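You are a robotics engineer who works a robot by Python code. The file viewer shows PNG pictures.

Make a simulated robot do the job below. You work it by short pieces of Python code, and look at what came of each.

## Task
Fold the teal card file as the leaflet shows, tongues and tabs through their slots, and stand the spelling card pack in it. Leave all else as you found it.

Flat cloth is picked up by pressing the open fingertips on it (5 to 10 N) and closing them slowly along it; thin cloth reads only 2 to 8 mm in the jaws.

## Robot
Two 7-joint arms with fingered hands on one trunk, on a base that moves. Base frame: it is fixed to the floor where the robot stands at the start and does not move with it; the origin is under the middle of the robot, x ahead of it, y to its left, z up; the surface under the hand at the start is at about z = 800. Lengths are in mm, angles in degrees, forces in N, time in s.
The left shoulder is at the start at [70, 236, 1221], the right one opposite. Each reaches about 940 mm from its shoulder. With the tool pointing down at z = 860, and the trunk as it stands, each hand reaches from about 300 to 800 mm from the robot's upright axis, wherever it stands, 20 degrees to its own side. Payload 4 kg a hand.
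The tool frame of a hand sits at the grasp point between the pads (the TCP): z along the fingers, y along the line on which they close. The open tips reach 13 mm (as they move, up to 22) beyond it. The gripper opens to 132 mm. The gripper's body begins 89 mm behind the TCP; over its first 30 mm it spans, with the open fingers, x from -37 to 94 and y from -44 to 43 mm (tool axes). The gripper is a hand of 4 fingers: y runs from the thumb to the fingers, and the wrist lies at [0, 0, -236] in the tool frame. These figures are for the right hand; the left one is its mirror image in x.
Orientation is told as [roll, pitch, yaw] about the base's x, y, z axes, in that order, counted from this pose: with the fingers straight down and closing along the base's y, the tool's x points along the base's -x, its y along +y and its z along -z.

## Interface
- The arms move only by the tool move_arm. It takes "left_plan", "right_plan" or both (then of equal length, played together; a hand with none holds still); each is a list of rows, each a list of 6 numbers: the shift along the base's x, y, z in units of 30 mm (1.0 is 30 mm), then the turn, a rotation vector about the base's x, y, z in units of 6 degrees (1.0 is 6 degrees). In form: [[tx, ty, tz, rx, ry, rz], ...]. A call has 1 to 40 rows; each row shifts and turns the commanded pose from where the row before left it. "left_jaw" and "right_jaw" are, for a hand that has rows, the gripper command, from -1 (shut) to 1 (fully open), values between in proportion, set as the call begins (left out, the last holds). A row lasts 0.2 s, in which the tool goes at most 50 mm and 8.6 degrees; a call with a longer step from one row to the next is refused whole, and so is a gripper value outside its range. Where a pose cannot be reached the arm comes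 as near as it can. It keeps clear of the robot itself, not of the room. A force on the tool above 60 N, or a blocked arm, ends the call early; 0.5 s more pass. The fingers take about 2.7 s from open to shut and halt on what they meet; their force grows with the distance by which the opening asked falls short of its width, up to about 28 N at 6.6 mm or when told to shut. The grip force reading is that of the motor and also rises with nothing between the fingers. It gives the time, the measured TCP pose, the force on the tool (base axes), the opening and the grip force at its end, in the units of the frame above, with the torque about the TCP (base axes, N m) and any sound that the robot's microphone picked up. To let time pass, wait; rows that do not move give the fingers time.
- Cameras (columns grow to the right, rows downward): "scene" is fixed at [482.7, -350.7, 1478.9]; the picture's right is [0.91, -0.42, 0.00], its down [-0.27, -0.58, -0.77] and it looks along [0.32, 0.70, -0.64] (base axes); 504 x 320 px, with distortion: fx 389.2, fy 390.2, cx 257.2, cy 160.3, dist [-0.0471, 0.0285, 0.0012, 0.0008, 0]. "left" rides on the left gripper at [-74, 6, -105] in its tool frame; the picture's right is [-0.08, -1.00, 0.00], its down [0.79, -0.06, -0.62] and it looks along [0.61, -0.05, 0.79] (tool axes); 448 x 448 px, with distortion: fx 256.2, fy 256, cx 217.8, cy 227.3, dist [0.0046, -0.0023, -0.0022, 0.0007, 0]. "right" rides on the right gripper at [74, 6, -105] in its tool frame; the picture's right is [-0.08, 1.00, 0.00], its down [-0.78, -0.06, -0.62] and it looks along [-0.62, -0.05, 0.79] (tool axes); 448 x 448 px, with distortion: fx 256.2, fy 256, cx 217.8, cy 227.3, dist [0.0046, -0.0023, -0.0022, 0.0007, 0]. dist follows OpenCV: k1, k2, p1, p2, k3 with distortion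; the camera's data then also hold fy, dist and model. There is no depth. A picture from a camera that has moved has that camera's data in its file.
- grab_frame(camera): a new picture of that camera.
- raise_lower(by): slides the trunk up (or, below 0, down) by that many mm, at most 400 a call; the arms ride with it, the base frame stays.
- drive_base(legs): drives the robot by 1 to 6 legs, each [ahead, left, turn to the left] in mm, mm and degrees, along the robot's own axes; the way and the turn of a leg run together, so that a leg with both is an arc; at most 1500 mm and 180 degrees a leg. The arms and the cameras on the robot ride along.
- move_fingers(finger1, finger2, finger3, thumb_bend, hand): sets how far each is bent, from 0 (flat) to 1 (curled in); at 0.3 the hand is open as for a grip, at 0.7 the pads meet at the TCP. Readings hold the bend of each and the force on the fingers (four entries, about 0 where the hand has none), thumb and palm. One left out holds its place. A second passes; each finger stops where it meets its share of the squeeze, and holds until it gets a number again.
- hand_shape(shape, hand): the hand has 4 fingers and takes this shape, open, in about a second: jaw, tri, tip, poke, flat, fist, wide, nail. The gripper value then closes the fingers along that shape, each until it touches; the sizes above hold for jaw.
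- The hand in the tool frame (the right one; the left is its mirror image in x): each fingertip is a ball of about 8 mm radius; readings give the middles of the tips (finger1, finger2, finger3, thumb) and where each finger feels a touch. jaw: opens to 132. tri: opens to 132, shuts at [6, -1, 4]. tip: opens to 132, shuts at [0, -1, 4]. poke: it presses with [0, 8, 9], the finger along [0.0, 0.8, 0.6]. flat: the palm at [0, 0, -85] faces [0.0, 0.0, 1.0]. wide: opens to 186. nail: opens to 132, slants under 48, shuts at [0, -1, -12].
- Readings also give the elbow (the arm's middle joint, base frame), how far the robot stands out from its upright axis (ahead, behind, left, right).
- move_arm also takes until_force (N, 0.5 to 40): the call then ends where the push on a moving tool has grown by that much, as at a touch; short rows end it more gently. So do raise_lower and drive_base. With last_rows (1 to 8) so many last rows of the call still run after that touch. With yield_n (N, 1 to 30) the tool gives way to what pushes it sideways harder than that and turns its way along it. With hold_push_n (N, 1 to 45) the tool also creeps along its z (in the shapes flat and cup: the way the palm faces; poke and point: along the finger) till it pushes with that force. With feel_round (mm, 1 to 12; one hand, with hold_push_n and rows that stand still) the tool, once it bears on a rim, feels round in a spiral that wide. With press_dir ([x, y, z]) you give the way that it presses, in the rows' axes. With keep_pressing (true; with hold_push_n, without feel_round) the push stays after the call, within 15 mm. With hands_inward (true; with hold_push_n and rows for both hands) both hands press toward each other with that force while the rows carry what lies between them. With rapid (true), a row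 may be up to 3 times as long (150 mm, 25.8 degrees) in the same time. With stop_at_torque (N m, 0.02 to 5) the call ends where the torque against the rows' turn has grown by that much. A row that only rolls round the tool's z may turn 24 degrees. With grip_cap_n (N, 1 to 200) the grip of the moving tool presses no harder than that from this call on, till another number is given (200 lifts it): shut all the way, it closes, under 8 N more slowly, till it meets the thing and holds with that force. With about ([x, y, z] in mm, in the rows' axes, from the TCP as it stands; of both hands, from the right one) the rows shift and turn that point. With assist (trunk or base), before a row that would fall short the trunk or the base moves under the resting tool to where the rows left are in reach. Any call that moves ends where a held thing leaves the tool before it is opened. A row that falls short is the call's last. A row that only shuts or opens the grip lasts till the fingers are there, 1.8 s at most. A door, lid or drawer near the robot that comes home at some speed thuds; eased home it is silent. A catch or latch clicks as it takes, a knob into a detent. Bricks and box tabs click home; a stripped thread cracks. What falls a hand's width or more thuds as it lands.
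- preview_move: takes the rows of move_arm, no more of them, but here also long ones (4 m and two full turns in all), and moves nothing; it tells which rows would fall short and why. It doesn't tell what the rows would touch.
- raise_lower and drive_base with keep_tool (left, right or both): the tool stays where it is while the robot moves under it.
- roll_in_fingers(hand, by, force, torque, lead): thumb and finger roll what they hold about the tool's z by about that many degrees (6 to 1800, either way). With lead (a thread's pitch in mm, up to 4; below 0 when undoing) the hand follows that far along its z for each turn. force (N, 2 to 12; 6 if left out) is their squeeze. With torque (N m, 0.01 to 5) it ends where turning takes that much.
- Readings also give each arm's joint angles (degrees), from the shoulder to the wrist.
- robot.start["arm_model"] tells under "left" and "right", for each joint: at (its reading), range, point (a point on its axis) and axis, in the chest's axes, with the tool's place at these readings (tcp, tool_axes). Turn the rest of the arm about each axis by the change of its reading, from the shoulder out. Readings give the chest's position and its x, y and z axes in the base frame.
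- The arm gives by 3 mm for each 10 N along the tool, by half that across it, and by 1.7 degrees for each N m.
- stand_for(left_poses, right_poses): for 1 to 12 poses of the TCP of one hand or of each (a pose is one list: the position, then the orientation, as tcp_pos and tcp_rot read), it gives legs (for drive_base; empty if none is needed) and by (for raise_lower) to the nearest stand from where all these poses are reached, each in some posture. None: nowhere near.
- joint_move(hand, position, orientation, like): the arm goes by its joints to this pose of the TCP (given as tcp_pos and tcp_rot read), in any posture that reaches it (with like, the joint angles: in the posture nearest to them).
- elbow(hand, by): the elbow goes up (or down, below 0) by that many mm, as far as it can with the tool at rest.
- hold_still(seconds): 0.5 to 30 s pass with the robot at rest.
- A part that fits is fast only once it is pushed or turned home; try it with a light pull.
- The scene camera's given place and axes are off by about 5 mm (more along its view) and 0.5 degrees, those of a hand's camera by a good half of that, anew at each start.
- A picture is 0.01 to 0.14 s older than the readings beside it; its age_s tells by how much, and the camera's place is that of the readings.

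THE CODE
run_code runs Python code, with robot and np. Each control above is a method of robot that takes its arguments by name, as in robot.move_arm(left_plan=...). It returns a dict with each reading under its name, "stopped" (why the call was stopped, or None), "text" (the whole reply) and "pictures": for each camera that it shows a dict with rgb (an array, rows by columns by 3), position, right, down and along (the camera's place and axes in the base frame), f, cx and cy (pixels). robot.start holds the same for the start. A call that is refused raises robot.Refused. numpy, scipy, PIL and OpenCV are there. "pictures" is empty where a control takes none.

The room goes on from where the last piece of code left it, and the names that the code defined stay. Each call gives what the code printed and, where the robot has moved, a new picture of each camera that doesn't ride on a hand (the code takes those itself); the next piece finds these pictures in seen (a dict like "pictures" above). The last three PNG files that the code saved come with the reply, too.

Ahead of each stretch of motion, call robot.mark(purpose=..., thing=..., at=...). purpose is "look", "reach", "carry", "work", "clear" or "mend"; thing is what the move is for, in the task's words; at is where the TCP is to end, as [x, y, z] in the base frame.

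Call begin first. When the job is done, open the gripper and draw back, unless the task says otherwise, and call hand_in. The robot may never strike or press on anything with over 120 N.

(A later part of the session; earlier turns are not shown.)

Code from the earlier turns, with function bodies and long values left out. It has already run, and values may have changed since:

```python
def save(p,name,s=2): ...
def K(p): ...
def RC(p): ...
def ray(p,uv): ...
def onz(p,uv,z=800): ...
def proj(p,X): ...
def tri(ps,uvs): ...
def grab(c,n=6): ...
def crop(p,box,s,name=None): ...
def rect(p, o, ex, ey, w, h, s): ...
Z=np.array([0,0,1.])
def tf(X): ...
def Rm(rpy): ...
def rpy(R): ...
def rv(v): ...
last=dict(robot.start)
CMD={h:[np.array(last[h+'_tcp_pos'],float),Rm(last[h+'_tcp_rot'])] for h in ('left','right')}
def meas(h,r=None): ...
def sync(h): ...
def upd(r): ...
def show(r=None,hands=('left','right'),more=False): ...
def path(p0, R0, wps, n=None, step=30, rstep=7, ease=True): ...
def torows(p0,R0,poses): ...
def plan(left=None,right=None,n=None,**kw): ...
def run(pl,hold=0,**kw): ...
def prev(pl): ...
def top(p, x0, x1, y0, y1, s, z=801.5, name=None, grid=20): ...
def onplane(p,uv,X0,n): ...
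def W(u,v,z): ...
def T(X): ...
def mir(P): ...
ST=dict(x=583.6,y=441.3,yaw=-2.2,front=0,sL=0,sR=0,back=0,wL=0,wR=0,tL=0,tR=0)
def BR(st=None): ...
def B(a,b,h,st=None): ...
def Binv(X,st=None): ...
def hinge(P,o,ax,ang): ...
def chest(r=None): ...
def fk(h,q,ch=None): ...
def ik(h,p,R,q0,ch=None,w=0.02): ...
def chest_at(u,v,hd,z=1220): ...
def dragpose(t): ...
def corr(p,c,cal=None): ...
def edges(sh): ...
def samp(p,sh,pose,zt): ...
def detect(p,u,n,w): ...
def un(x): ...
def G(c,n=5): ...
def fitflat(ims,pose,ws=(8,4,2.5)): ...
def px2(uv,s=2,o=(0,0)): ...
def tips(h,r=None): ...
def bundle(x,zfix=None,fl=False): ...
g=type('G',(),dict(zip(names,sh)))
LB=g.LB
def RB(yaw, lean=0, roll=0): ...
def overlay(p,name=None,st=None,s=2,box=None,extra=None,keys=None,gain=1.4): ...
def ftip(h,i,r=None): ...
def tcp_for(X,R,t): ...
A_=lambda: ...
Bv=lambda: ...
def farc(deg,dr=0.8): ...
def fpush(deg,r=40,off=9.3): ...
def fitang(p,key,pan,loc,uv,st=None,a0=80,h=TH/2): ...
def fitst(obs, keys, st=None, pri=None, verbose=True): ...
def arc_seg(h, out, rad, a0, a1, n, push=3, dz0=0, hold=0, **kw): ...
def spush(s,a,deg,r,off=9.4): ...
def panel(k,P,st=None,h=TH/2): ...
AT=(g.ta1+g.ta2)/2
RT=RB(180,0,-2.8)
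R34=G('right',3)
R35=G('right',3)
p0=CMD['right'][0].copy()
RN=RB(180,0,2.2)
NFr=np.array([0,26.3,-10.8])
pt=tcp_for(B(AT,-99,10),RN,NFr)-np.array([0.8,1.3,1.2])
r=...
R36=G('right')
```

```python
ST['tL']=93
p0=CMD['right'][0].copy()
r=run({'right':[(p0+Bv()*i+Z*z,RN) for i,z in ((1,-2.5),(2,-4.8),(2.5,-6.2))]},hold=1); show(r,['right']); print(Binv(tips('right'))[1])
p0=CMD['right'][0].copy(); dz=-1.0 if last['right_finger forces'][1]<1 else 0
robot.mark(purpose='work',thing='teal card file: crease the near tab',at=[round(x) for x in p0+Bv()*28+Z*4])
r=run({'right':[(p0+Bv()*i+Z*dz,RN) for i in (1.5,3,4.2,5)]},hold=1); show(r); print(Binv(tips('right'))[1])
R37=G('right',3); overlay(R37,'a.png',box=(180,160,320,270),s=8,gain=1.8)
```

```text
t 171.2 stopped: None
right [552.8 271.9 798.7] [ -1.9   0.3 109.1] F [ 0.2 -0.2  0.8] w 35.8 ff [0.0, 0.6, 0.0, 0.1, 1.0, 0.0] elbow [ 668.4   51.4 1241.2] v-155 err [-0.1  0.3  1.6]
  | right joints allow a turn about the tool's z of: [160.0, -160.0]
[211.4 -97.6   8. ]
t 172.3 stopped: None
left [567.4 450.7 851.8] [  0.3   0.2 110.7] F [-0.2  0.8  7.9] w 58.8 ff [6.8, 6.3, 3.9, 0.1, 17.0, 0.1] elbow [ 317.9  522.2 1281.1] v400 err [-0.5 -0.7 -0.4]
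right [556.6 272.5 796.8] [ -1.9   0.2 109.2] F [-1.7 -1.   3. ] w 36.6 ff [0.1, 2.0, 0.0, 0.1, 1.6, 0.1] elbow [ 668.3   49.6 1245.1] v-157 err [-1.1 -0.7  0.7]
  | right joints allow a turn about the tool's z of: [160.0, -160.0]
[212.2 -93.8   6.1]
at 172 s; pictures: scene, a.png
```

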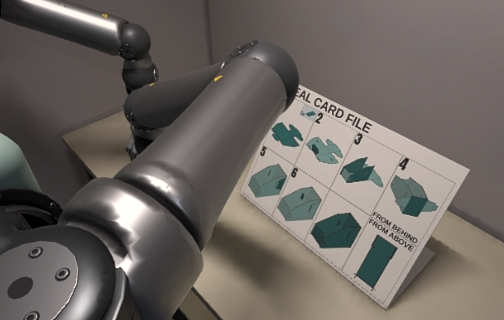

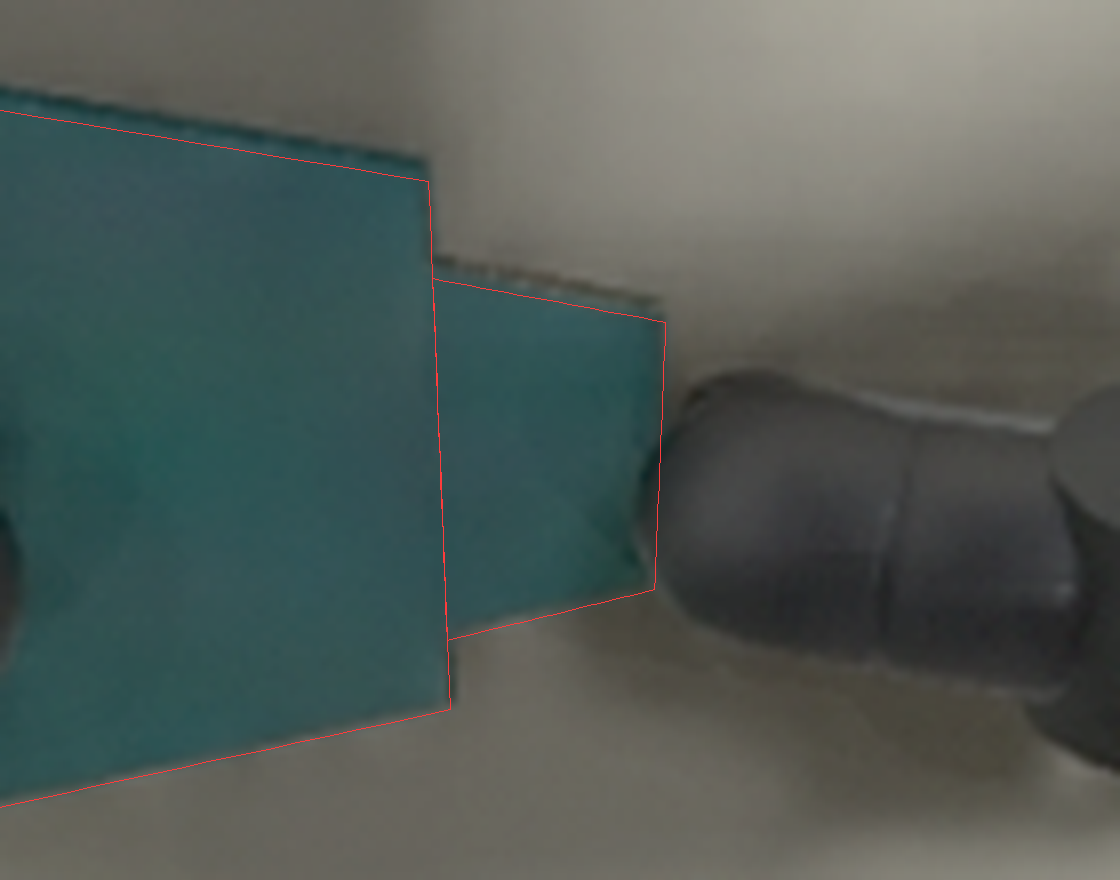

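```python
p0=CMD['right'][0].copy()
r=run({'right':[(p0+Bv()*i,RN) for i in (1.3,2.5,3.2)]},hold=1); show(r); print(Binv(tips('right'))[1])
R37=G('right',3); overlay(R37,'a.png',box=(180,160,320,270),s=8,gain=1.8)
PT0=CMD['right'][0].copy()
if last['right_finger forces'][1]>2.3:
    r=run({'right':[(PT0+Bv()*i+Z*u,RN) for i,u in ((0,2.5),(.5,4.8),(1.2,6.8),(2.0,8.3))]},hold=1); show(r); print(Binv(tips('right'))[1])
    R38=G('right',3); overlay(R38,'b.png',box=(180,160,320,270),s=8,gain=1.8,st=dict(ST,tR=30))
```

```text
t 173.6 stopped: None
left [567.6 450.8 851.8] [  0.3   0.2 110.8] F [-0.3  1.9  8.4] w 58.8 ff [7.0, 6.0, 3.8, 0.0, 17.5, 0.0] elbow [ 317.9  522.2 1281.1] v400 err [-0.3 -0.6 -0.4]
right [559.2 273.8 798.6] [ -1.7   0.2 109.4] F [-2.5 -2.4  3.5] w 37.2 ff [0.1, 3.7, 0.0, 0.0, 0.8, 0.0] elbow [ 668.1   46.4 1246.5] v-160 err [-1.5 -0.4  2.5]
  | right joints allow a turn about the tool's z of: [160.0, -160.0]
[211.8 -92.5   7.1]
t 174.7 stopped: None
left [567.5 452.  851.1] [  0.3   0.1 111.1] F [0.3 1.9 7.6] w 58.8 ff [7.0, 5.8, 3.6, 0.1, 17.5, 0.0] elbow [ 317.9  522.2 1281.1] v400 err [-0.4  0.6 -1.1]
right [561.  273.6 805. ] [ -2.    0.2 109.2] F [-1.4 -0.6  0.8] w 36.4 ff [0.0, 2.3, 0.0, 0.0, 0.0, 0.1] elbow [ 668.1   47.  1252. ] v-159 err [-1.6 -1.3  0.6]
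  | right joints allow a turn about the tool's z of: [160.0, -160.0]
[212.5 -89.3  14.6]
at 175 s; pictures: scene, a.png, b.png
```

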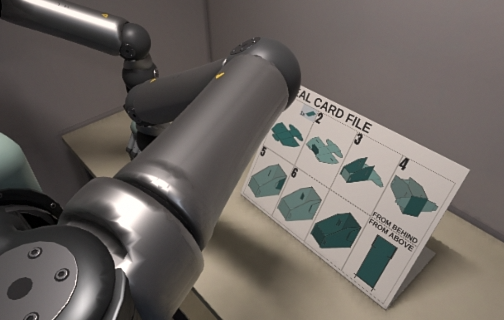

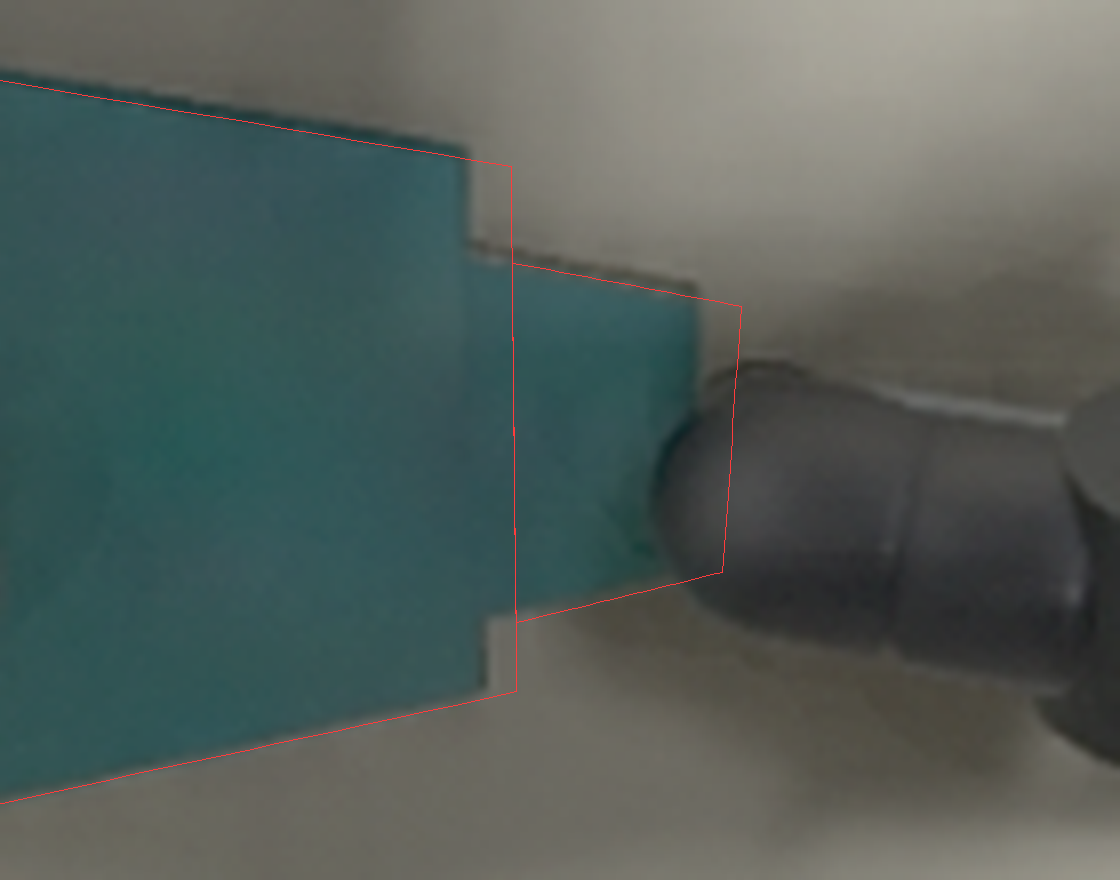

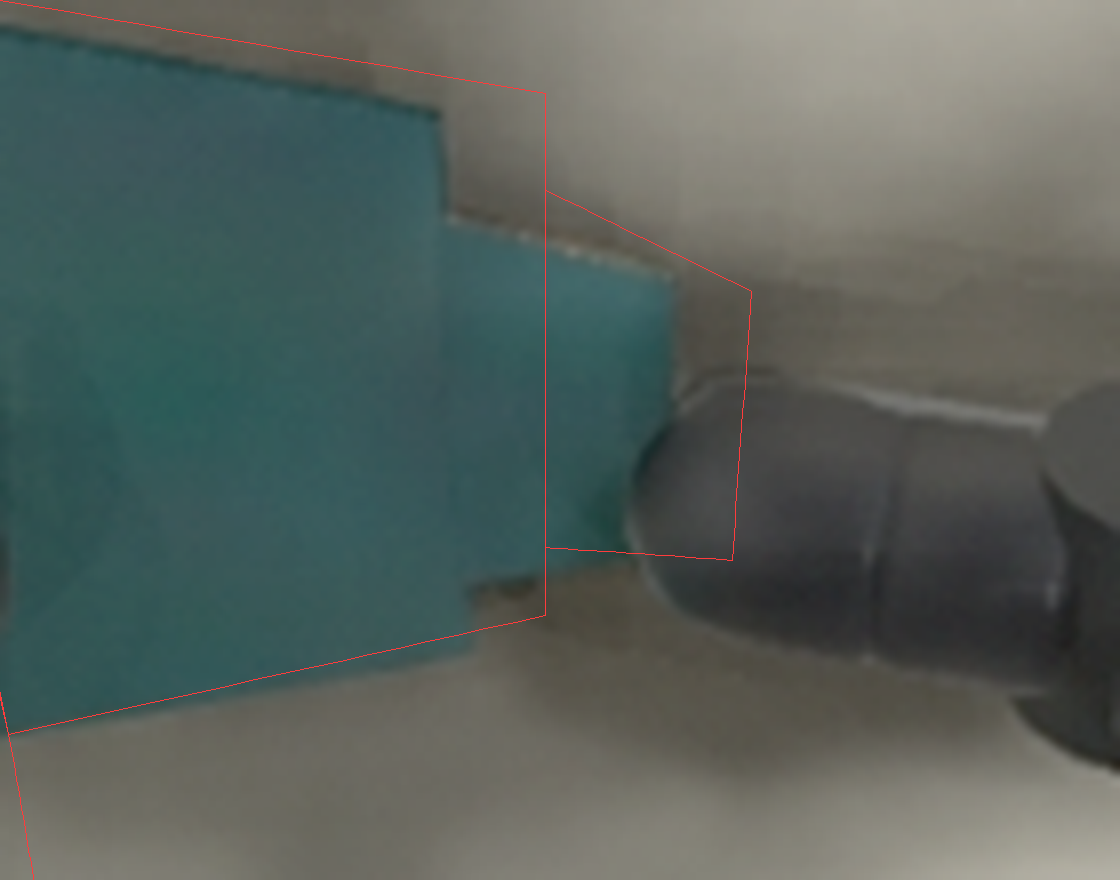

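```python
p0=CMD['right'][0].copy()
r=run({'right':[(p0+Bv()*i+Z*u,RN) for i,u in ((1.2,.5),(2.4,1.0),(3.5,1.5))]},hold=1); show(r); print(Binv(tips('right'))[1])
R39=G('right',3); overlay(R39,'b.png',box=(180,160,320,270),s=8,gain=1.8,st=dict(ST,tR=30))
```

```text
t 175.7 stopped: None
left [567.8 452.3 851.1] [  0.2   0.1 111.4] F [2.5 2.3 7.3] w 59.1 ff [6.8, 5.8, 3.4, 0.0, 17.8, 0.0] elbow [ 318.6  522.  1281.4] v400 err [-0.1  0.9 -1.1]
right [565.  275.6 807. ] [ -2.    0.1 109.2] F [-3.3 -1.4 -0.6] w 36.9 ff [0.0, 3.2, 0.1, 0.0, 0.1, 0.1] elbow [ 669.2   47.9 1252.3] v-159 err [-0.9 -0.4  1.1]
  | right joints allow a turn about the tool's z of: [160.0, -170.0]
[212.3 -85.4  17.2]
at 176 s; pictures: scene, b.png
```

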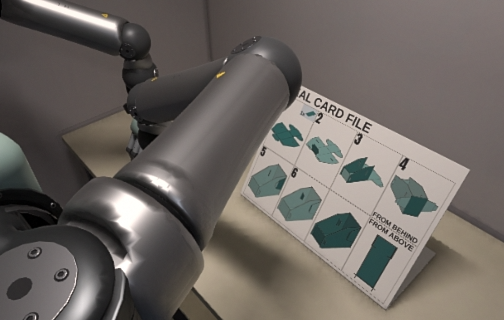

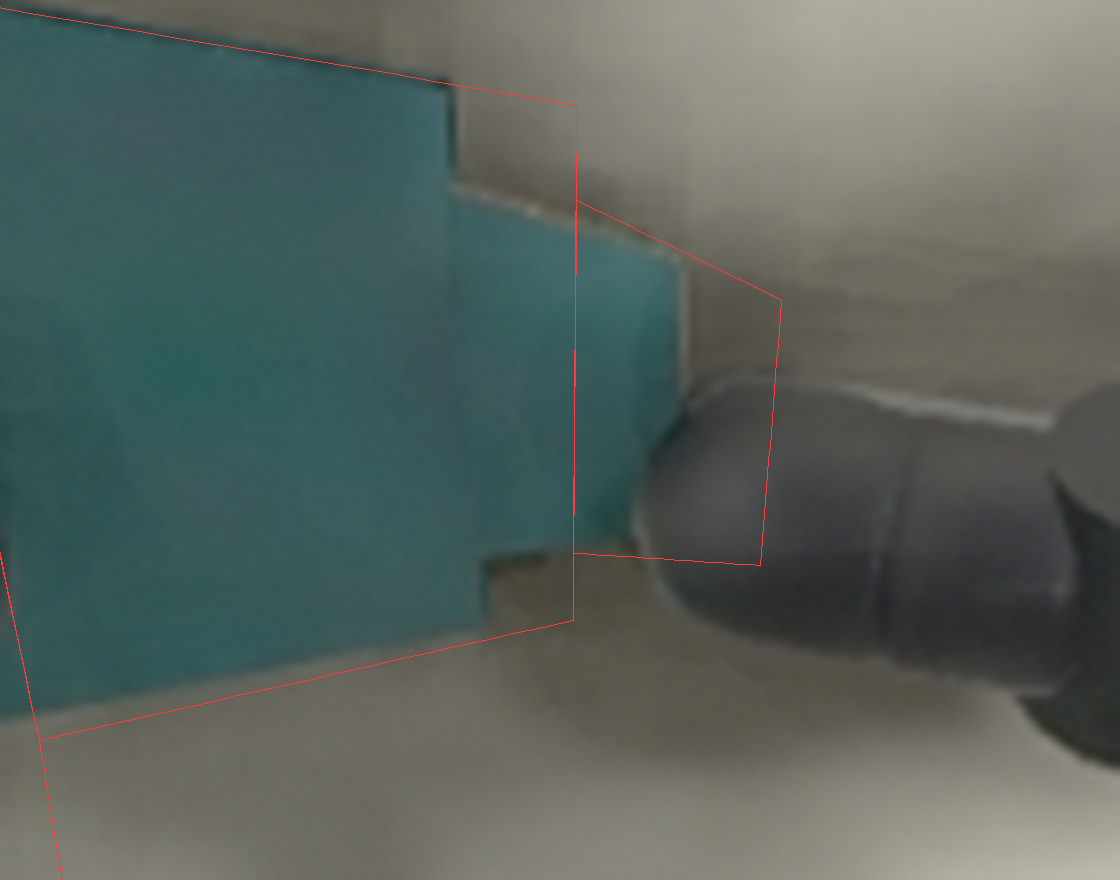

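```python
overlay(R39,'a.png',box=(60,110,320,320),s=5,gain=1.8,keys=[])
```

```text
at 176 s; pictures: a.png
```

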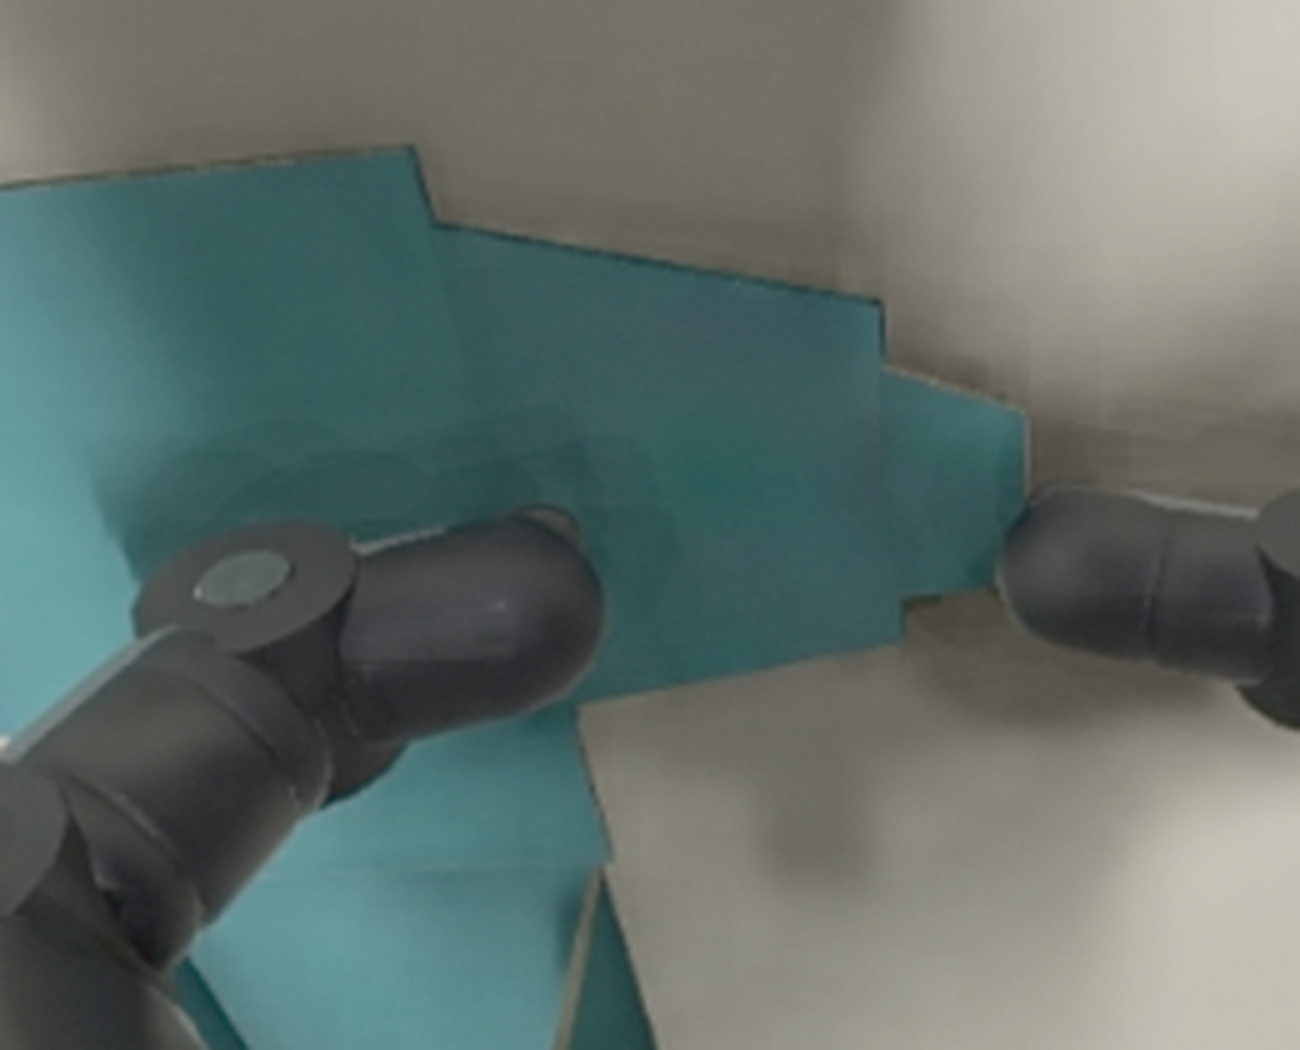

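```python
q=R39; o=(60,110)
obs=[(q,'back',(g.bH,-g.bw,1.8),px2([411,152],5,o)),(q,'wR',(g.w3,-g.bw,1.8),px2([434,226],5,o)),(q,'wR',(g.w2,-g.wW,1.8),px2([879,305],5,o)),(q,'wR',(g.w1,-g.wW,1.8),px2([903,643],5,o)),(q,'wR',(g.ta3,-g.wW,1.8),px2([882,375],5,o)),(q,'tR',(g.ta2,-g.taW,1.8),px2([1023,418],5,o)),(q,'wR',(g.w0,-g.bw,1.8),px2([578,706],5,o)),(q,'back',(LB,-g.bw,1.8),px2([610,862],5,o))]
s=fitst(obs,['x','y','yaw','back','wR','tR'],pri=np.array([.3,.3,.01,.001,.001,.001]))
print(Binv(tips('right'),s))
```

```text
{'x': 553.0, 'y': 493.9, 'yaw': -69.5, 'back': 0.1, 'wR': 5.1, 'tR': 13.7} res [-0.  -0.9 -0.1  0.6  0.2  0.8 -0.3  0.1  0.4 -0.9  0.1  0.  -1.5  0.1  1.4  1. ]
[[ 229.7 -169.3   15.7]
 [ 208.4  -92.1   17.2]
 [ 183.8 -166.3   14.6]
 [ 209.6  -37.1   19.1]]
at 176 s; pictures: none, as the robot has not moved
```

```python
p0=CMD['right'][0].copy()
r=run({'right':[(p0+Bv()*i+Z*u,RN) for i,u in ((.8,1.0),(1.6,2.0),(2.4,3.0))]},hold=1); show(r); print(Binv(tips('right'))[1])
R40=G('right',3); overlay(R40,'b.png',box=(180,160,320,270),s=8,gain=1.8,st=s)
```

```text
t 176.8 stopped: None
left [567.6 451.9 851. ] [  0.3   0.1 111.2] F [-0.1  1.2  8.3] w 59.0 ff [6.3, 6.0, 4.2, 0.1, 17.3, 0.1] elbow [ 318.6  522.  1281.4] v400 err [-0.3  0.5 -1.2]
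right [568.5 278.  810.9] [ -1.9   0.  109.1] F [ 0.6 -1.   0.7] w 33.4 ff [0.1, 0.0, 0.0, 0.0, 0.0, 0.0] elbow [ 669.9   47.3 1256.8] v-160 err [0.3 1.2 2. ]
  | right joints allow a turn about the tool's z of: [160.0, -170.0]
[211.3 -78.   20.1]
at 177 s; pictures: scene, b.png
```

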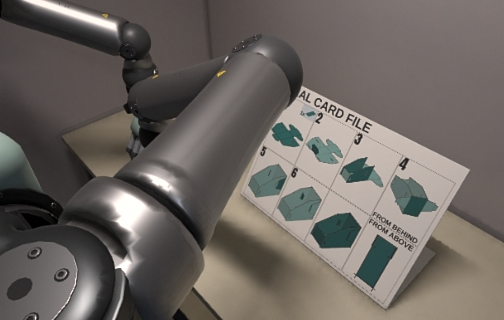

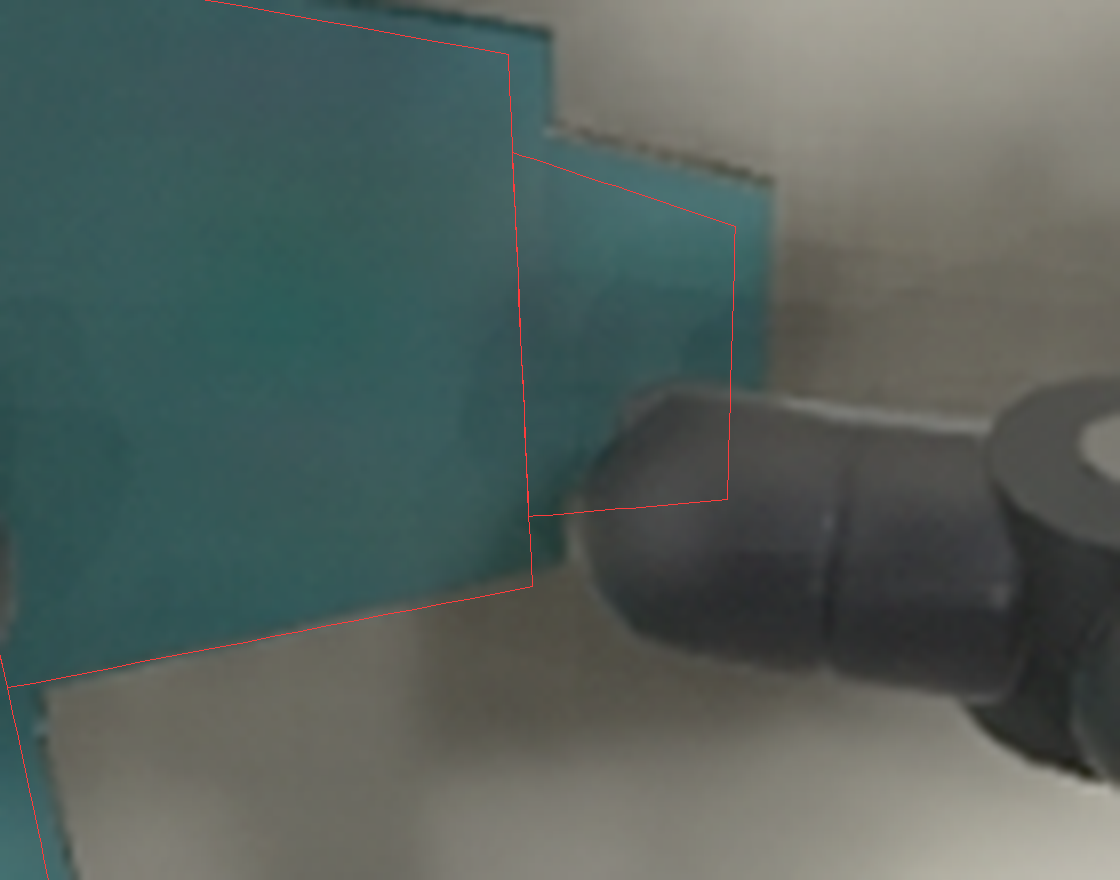

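```python
q=R40; o=(180,160)
obs=[(q,'wR',(g.w2,-g.wW,1.8),px2([548,38],8,o)),(q,'wR',(g.w1,-g.wW,1.8),px2([565,562],8,o)),(q,'wR',(g.ta3,-g.wW,1.8),px2([548,137],8,o)),(q,'tR',(g.ta2,-g.taW,1.8),px2([772,190],8,o)),(q,'wR',(g.w0,-g.bw,1.8),px2([45,688],8,o))]
s=fitst(obs,['x','y','yaw','tR'],pri=np.array([.3,.3,.01,.001])); ST.update(s)
t=Binv(tips('right'))[1]; print(t)
p0=CMD['right'][0].copy(); da=A_()*(AT-t[0]); db=-98.5-t[1]
zt_=PT0[2]-p0[2]; print(db,zt_)
robot.mark(purpose='mend',thing='teal card file: near tab',at=[round(x) for x in p0+Bv()*(db+5)+Z*zt_])
r=run({'right':[(p0+da+Bv()*db*k+Z*zt_*m,RN) for k,m in ((.25,0),(.7,.1),(.97,.35),(1,.7),(1,.92),(.97,1))]},hold=1); show(r,['right']); print(Binv(tips('right'))[1])
R41=G('right',3); overlay(R41,'a.png',box=(180,160,320,270),s=8,gain=1.8)
```

```text
{'x': 550.7, 'y': 493.4, 'yaw': -69.5, 'tR': 10.8} res [ 0.1 -0.2  0.1  0.3  0.5 -0.5  0.   0.  -1.   1.2]
[208.  -82.4  20.1]
-16.064482330854844 -12.799999999999955
t 178.4 stopped: None
right [555.5 270.7 797.8] [ -1.9   0.  109.1] F [ 0.2 -0.9  2.1] w 35.4 ff [0.1, 1.5, 0.0, 0.0, 0.9, 0.0] elbow [ 668.7   49.4 1245.1] v-157 err [1.  1.9 1.7]
  | right joints allow a turn about the tool's z of: [160.0, -160.0]
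[209.8 -99.6   7.5]
at 178 s; pictures: scene, a.png
```

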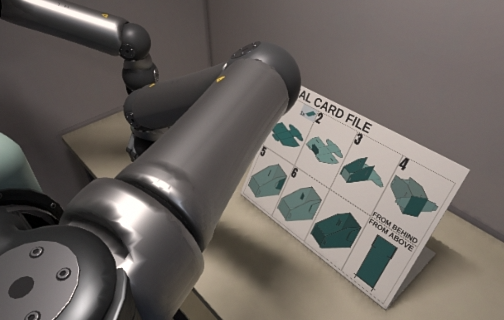

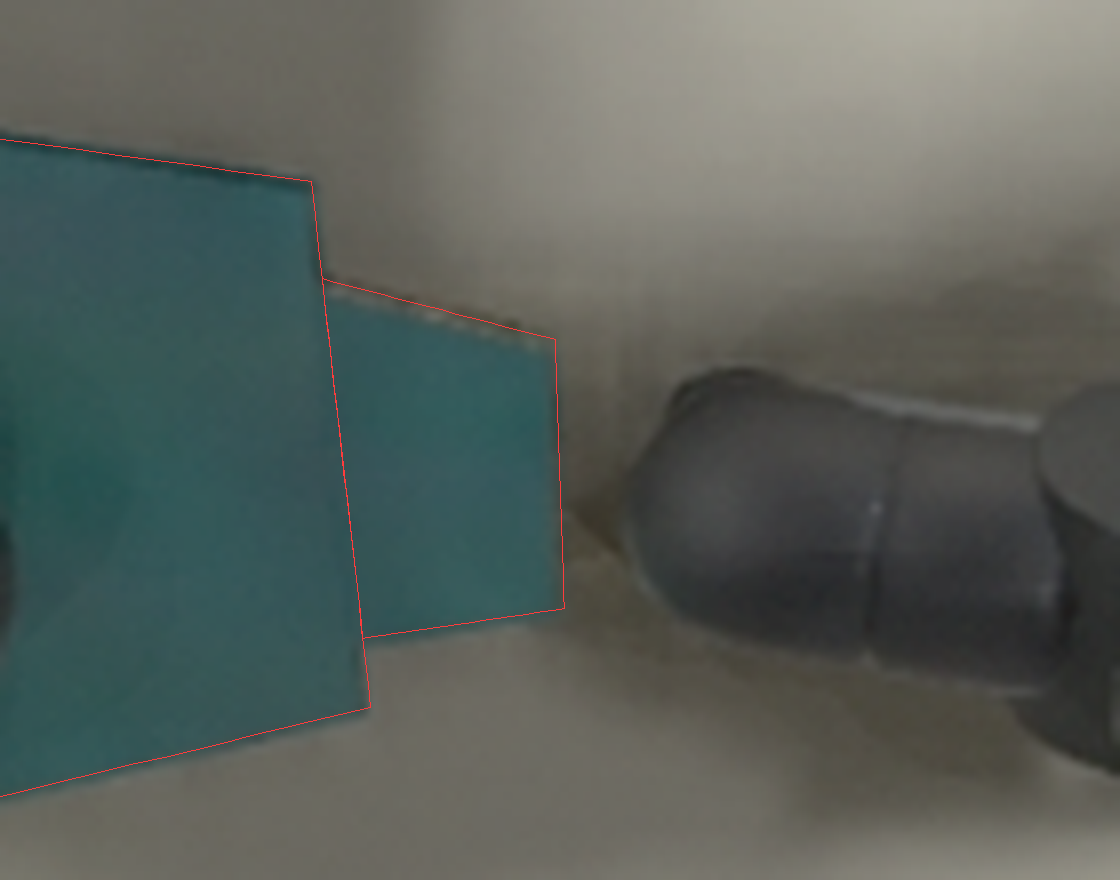

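```python
p0=CMD['right'][0].copy()
robot.mark(purpose='work',thing='teal card file: crease the near tab',at=[round(x) for x in p0+Bv()*33+Z*4])
r=run({'right':[(p0+Bv()*i,RN) for i in (2,4.5,7,8.8,10)]},hold=1); show(r); print(Binv(tips('right'))[1])
R42=G('right',3); overlay(R42,'a.png',box=(180,160,320,270),s=8,gain=1.8)
PT0=CMD['right'][0].copy()
if last['right_finger forces'][1]>2.3:
    r=run({'right':[(PT0+Bv()*i+Z*u,RN) for i,u in ((0.2,2.3),(.8,4.4),(1.7,6.2),(2.8,7.6))]},hold=1); show(r); print(Binv(tips('right'))[1])
    R43=G('right',3); overlay(R43,'b.png',box=(180,160,320,270),s=8,gain=1.8,st=dict(ST,tR=30))
```

```text
t 179.7 stopped: None
left [567.4 451.7 851.1] [  0.3   0.1 111.1] F [1.1 0.  7. ] w 59.0 ff [6.4, 5.8, 4.1, 0.1, 17.7, 0.0] elbow [ 316.4  521.  1280.5] v399 err [-0.5  0.3 -1.1]
right [563.7 273.8 798. ] [ -1.8   0.1 109.3] F [-2.9 -0.4  4.4] w 37.7 ff [0.0, 4.4, 0.1, 0.0, 1.7, 0.1] elbow [ 670.1   49.8 1243.4] v-157 err [-0.2  1.5  1.9]
  | right joints allow a turn about the tool's z of: [160.0, -160.0]
[209.1 -92.6   6.8]
t 180.9 stopped: None
left [567.7 451.8 851. ] [  0.3   0.1 111.2] F [ 1.2 -0.2  7. ] w 59.0 ff [6.7, 5.8, 3.9, 0.0, 17.7, 0.1] elbow [ 317.3  525.4 1281.5] v403 err [-0.2  0.4 -1.2]
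right [565.2 274.3 804.1] [ -1.8   0.2 109.3] F [-3.5 -1.2  0. ] w 35.7 ff [0.0, 4.1, 0.1, 0.0, 0.0, 0.0] elbow [ 670.1   43.1 1250.2] v-164 err [-1.3  1.   0.4]
  | right joints allow a turn about the tool's z of: [160.0, -170.0]
[209.3 -90.1  13.4]
at 181 s; pictures: scene, a.png, b.png
```

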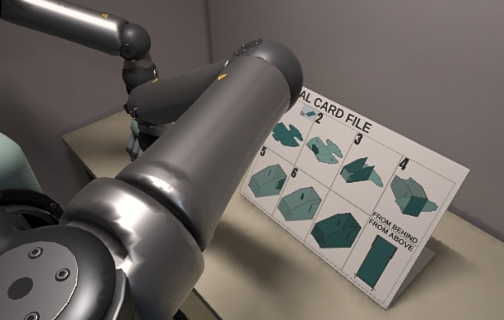

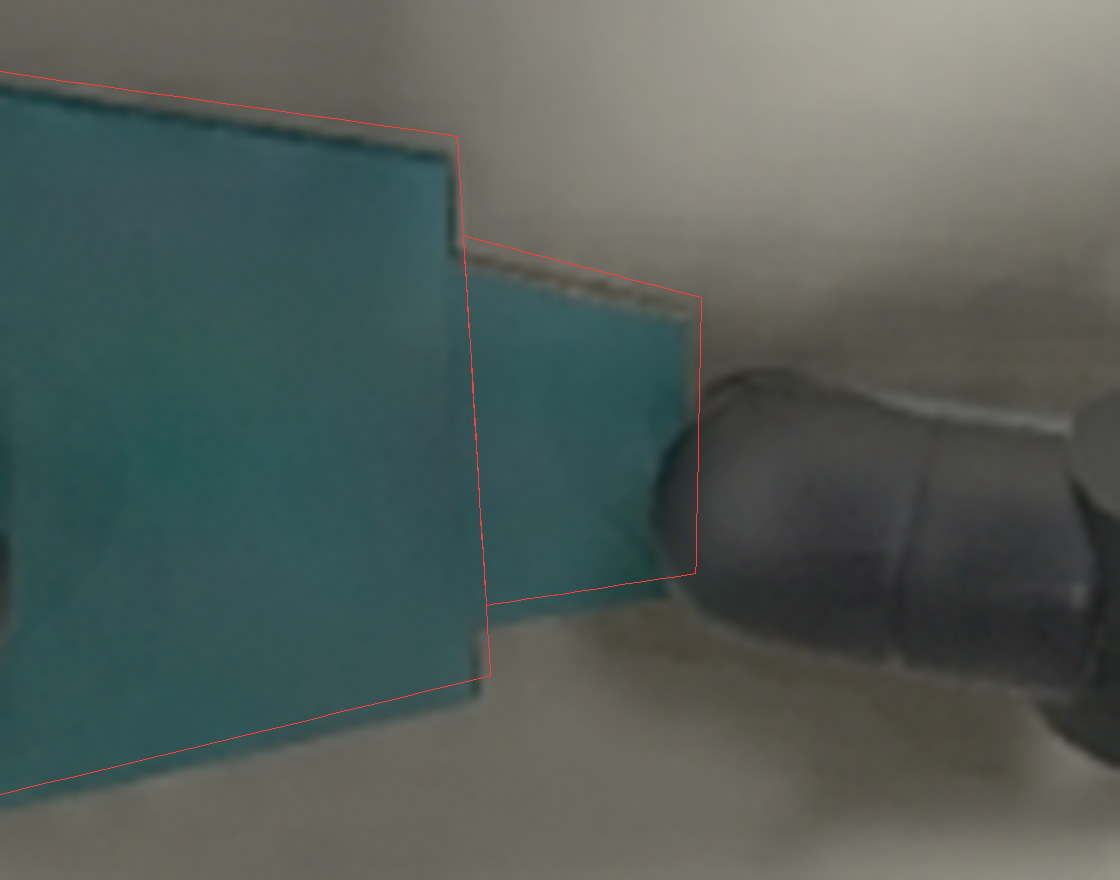

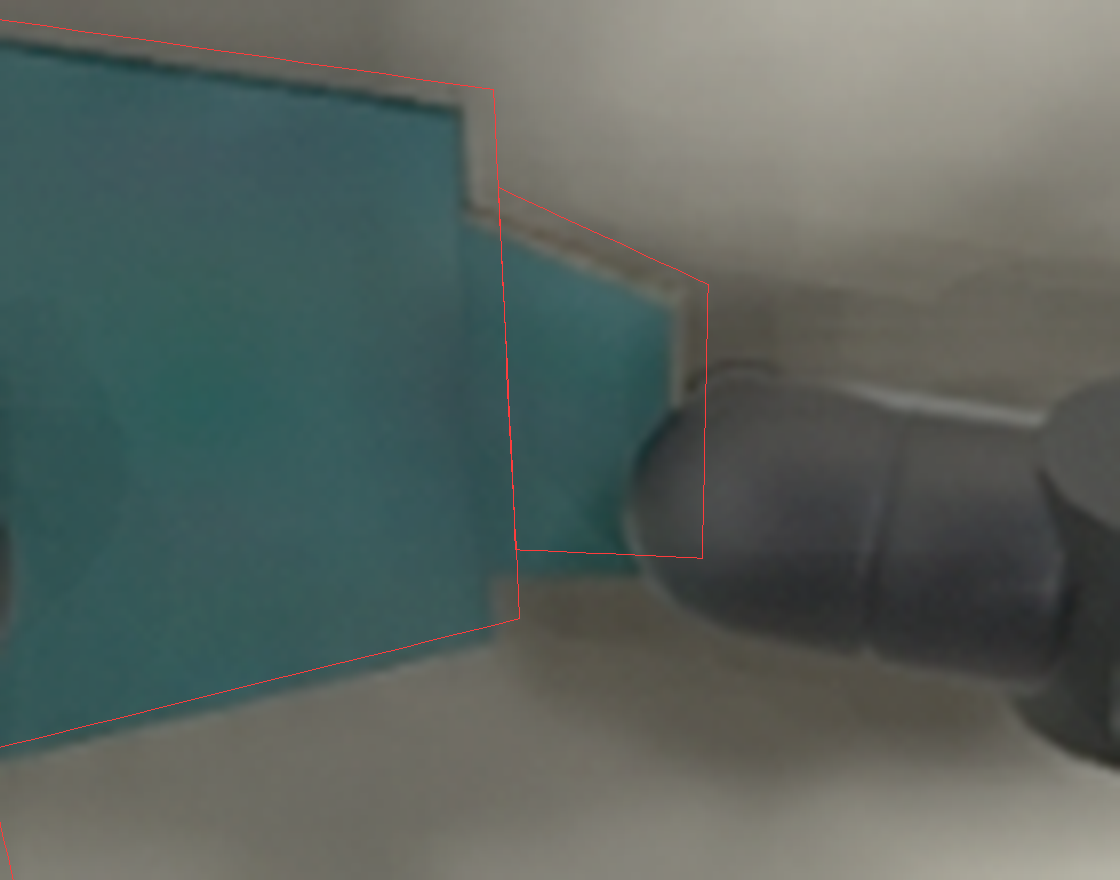

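```python
p0=CMD['right'][0].copy()
r=run({'right':[(p0+Bv()*i+Z*u,RN) for i,u in ((0.6,1.8),(1.8,3.4),(3.4,4.6),(5.4,5.3))]},hold=1); show(r); print(Binv(tips('right'))[1])
R44=G('right',3); overlay(R44,'a.png',box=(180,160,320,270),s=8,gain=1.8,st=dict(ST,tR=65))
```

```text
t 182.6 stopped: None
left [567.8 451.9 851. ] [  0.3   0.1 111.2] F [2.1 0.7 7.3] w 59.0 ff [6.8, 5.8, 3.7, 0.0, 17.7, 0.1] elbow [ 314.   523.3 1279.4] v402 err [-0.1  0.5 -1.2]
right [572.  276.9 810.1] [ -1.9   0.1 109.3] F [-0.4 -0.6  0.4] w 33.9 ff [0.0, 1.0, 0.0, 0.0, 0.0, 0.0] elbow [ 669.9   45.  1253.1] v-162 err [0.4 1.8 1.1]
  | right joints allow a turn about the tool's z of: [160.0, -170.0]
[210.3 -80.4  20.1]
at 183 s; pictures: scene, a.png
```

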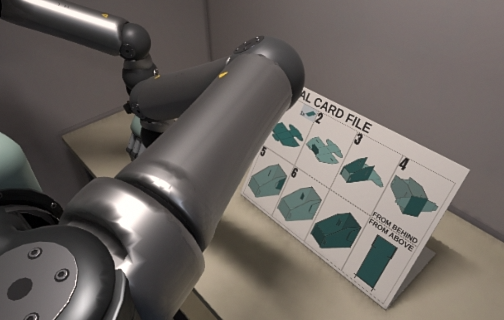

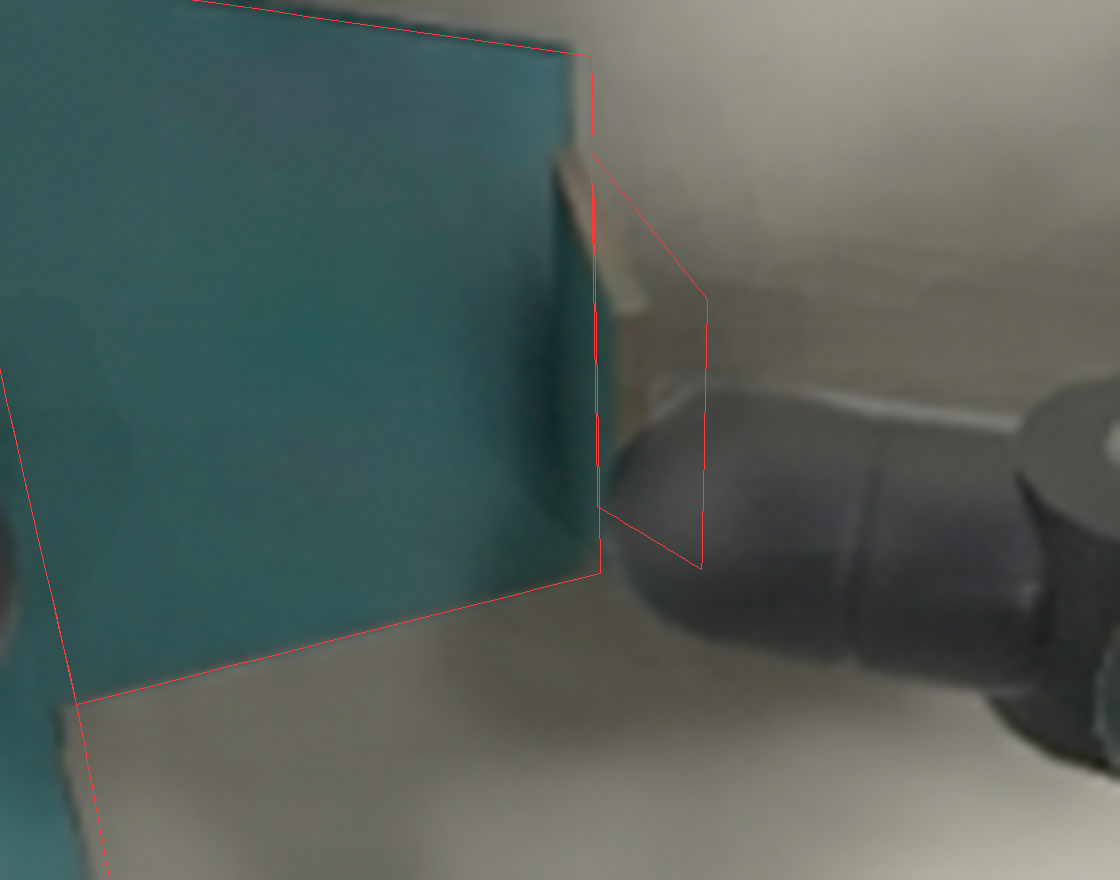

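```python
p0=CMD['right'][0].copy()
r=run({'right':[(p0+Bv()*i+Z*u,RN) for i,u in ((2.2,-.4),(5,-1.0),(7.5,-1.8),(10,-3.2),(11.7,-5),(12.8,-6.8),(13.2,-8.4),(13.3,-9.6),(13.3,-10.6))]},hold=1); show(r,['right']); print(Binv(tips('right'))[1])
for i in range(3):
    if last['right_finger forces'][1]<3.5: r=run({'right':[(CMD['right'][0]-Z*1.2,RN)]},hold=1); show(r,['right'])
R45=G('right',3); overlay(R45,'a.png',box=(180,160,320,270),s=8,gain=1.8,st=dict(ST,tR=170))
```

```text
t 185.1 stopped: None
right [584.1 281.  800.3] [ -1.9   0.2 109.1] F [0.6 0.1 1.5] w 35.4 ff [0.0, 2.2, 0.0, 0.0, 0.0, 0.0] elbow [ 671.2   47.  1247.7] v-160 err [0.  1.2 1.9]
  | right joints allow a turn about the tool's z of: [160.0, -200.0]
[209.9 -67.7  11. ]
t 185.7 stopped: None
right [583.8 281.2 800. ] [ -1.9   0.1 109.1] F [-0.5  0.7  3.2] w 35.3 ff [0.1, 3.4, 0.0, 0.1, 0.0, 0.0] elbow [ 672.8   44.6 1244.5] v-163 err [-0.3  1.4  2.8]
  | right joints allow a turn about the tool's z of: [160.0, -200.0]
t 186.3 stopped: None
right [583.7 281.2 799.9] [ -1.6   0.1 109.1] F [ 0.3 -1.6  6.6] w 35.2 ff [0.0, 7.0, 0.0, 0.1, 0.0, 0.0] elbow [ 672.8   44.6 1244.5] v-163 err [-0.4  1.4  3.9]
  | right joints allow a turn about the tool's z of: [160.0, -200.0]
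at 186 s; pictures: scene, a.png
```

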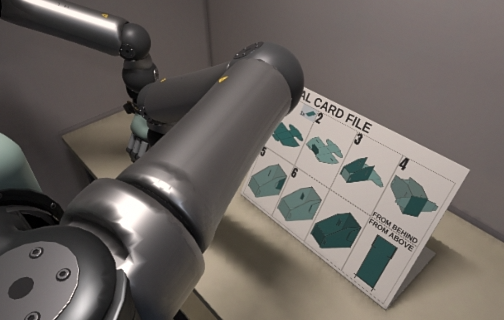

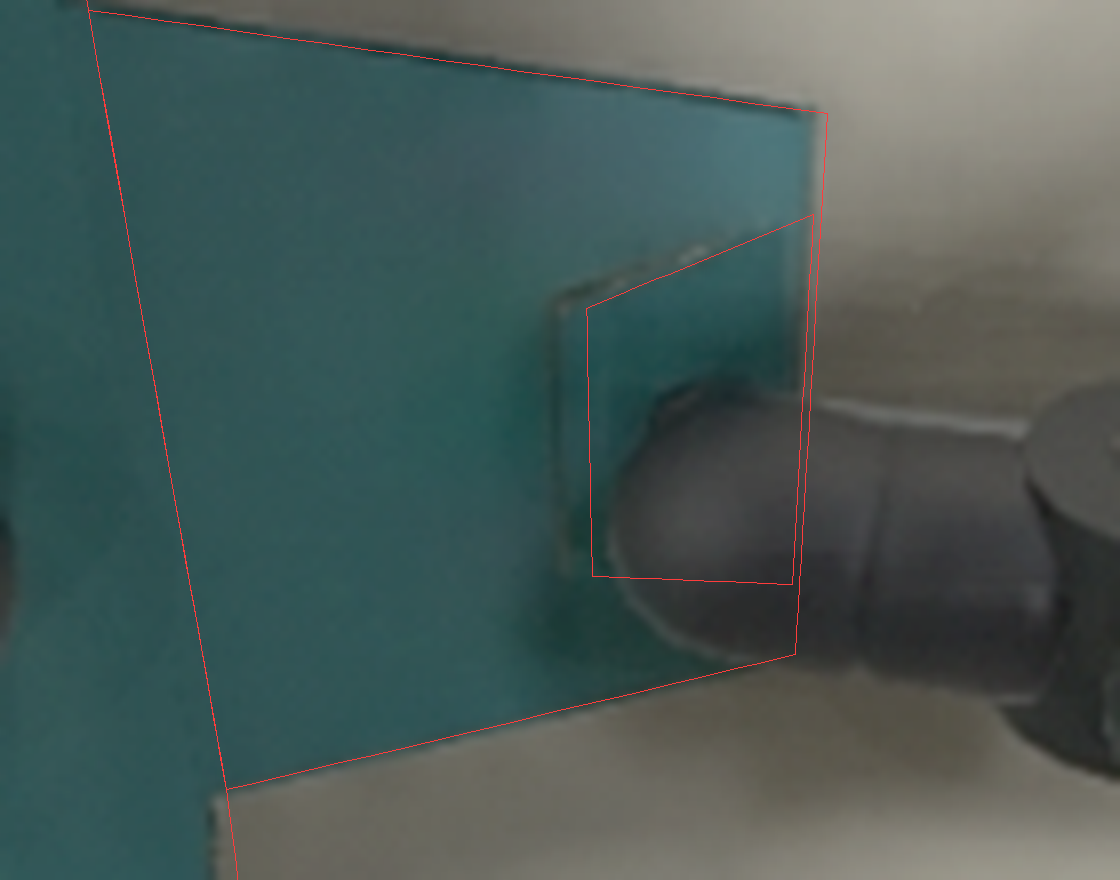

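```python
ST['tR']=93
p0=CMD['right'][0].copy()
RK=RB(270,1.9); CO=np.array([0.3,1.2,1.2])
pt=tcp_for(B(g.bH+11,0,9),RK,NFr)-CO
robot.mark(purpose='reach',thing='teal card file: back wall',at=[round(x) for x in pt])
pl=plan(right=[(p0+Z*10-Bv()*1.5,RN),(p0+Z*28-Bv()*2,RB(186,0,2)),(pt+Z*28-Bv()*8,RB(255,1.5)),(pt+Z*16,RK),(pt+Z*5,RK)],step=12,rstep=8); prev(pl)
r=run(pl,hold=1); show(r); print(Binv(tips('right')))
R46=G('right'); overlay(R46,'a.png',s=3,gain=1.8); L46=G('left'); overlay(L46,'b.png',box=(100,250,330,400),s=5)
```

```text
every row is in reach
right fingertips at the last pose, as now bent (base frame): [[690.0, 187.0, 813.0], [641.0, 252.0, 815.0], [646.0, 172.0, 812.0], [622.0, 301.0, 816.0]]
t 189.9 stopped: None
left [567.4 451.7 851. ] [  0.3   0.1 111. ] F [ 1.1 -0.1  7.3] w 59.2 ff [6.3, 5.9, 4.2, 0.0, 17.6, 0.0] elbow [ 314.9  522.4 1276.6] v401 err [-0.5  0.3 -1.2]
right [632.2 275.3 805.5] [  -1.8   -0.1 -159.3] F [-0.6 -0.1  0. ] w 35.8 ff [0.1, 0.0, 0.0, 0.0, 0.0, 0.0] elbow [ 673.6   32.4 1285.3] v-175 err [0.6 0.7 2.3]
  | right joints allow a turn about the tool's z of: [270.0, -100.0]
[[336.5  23.9  14.5]
 [258.9   0.2  15.6]
 [334.7 -22.1  13.5]
 [206.6   0.2  18.2]]
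at 190 s; pictures: scene, a.png, b.png
```

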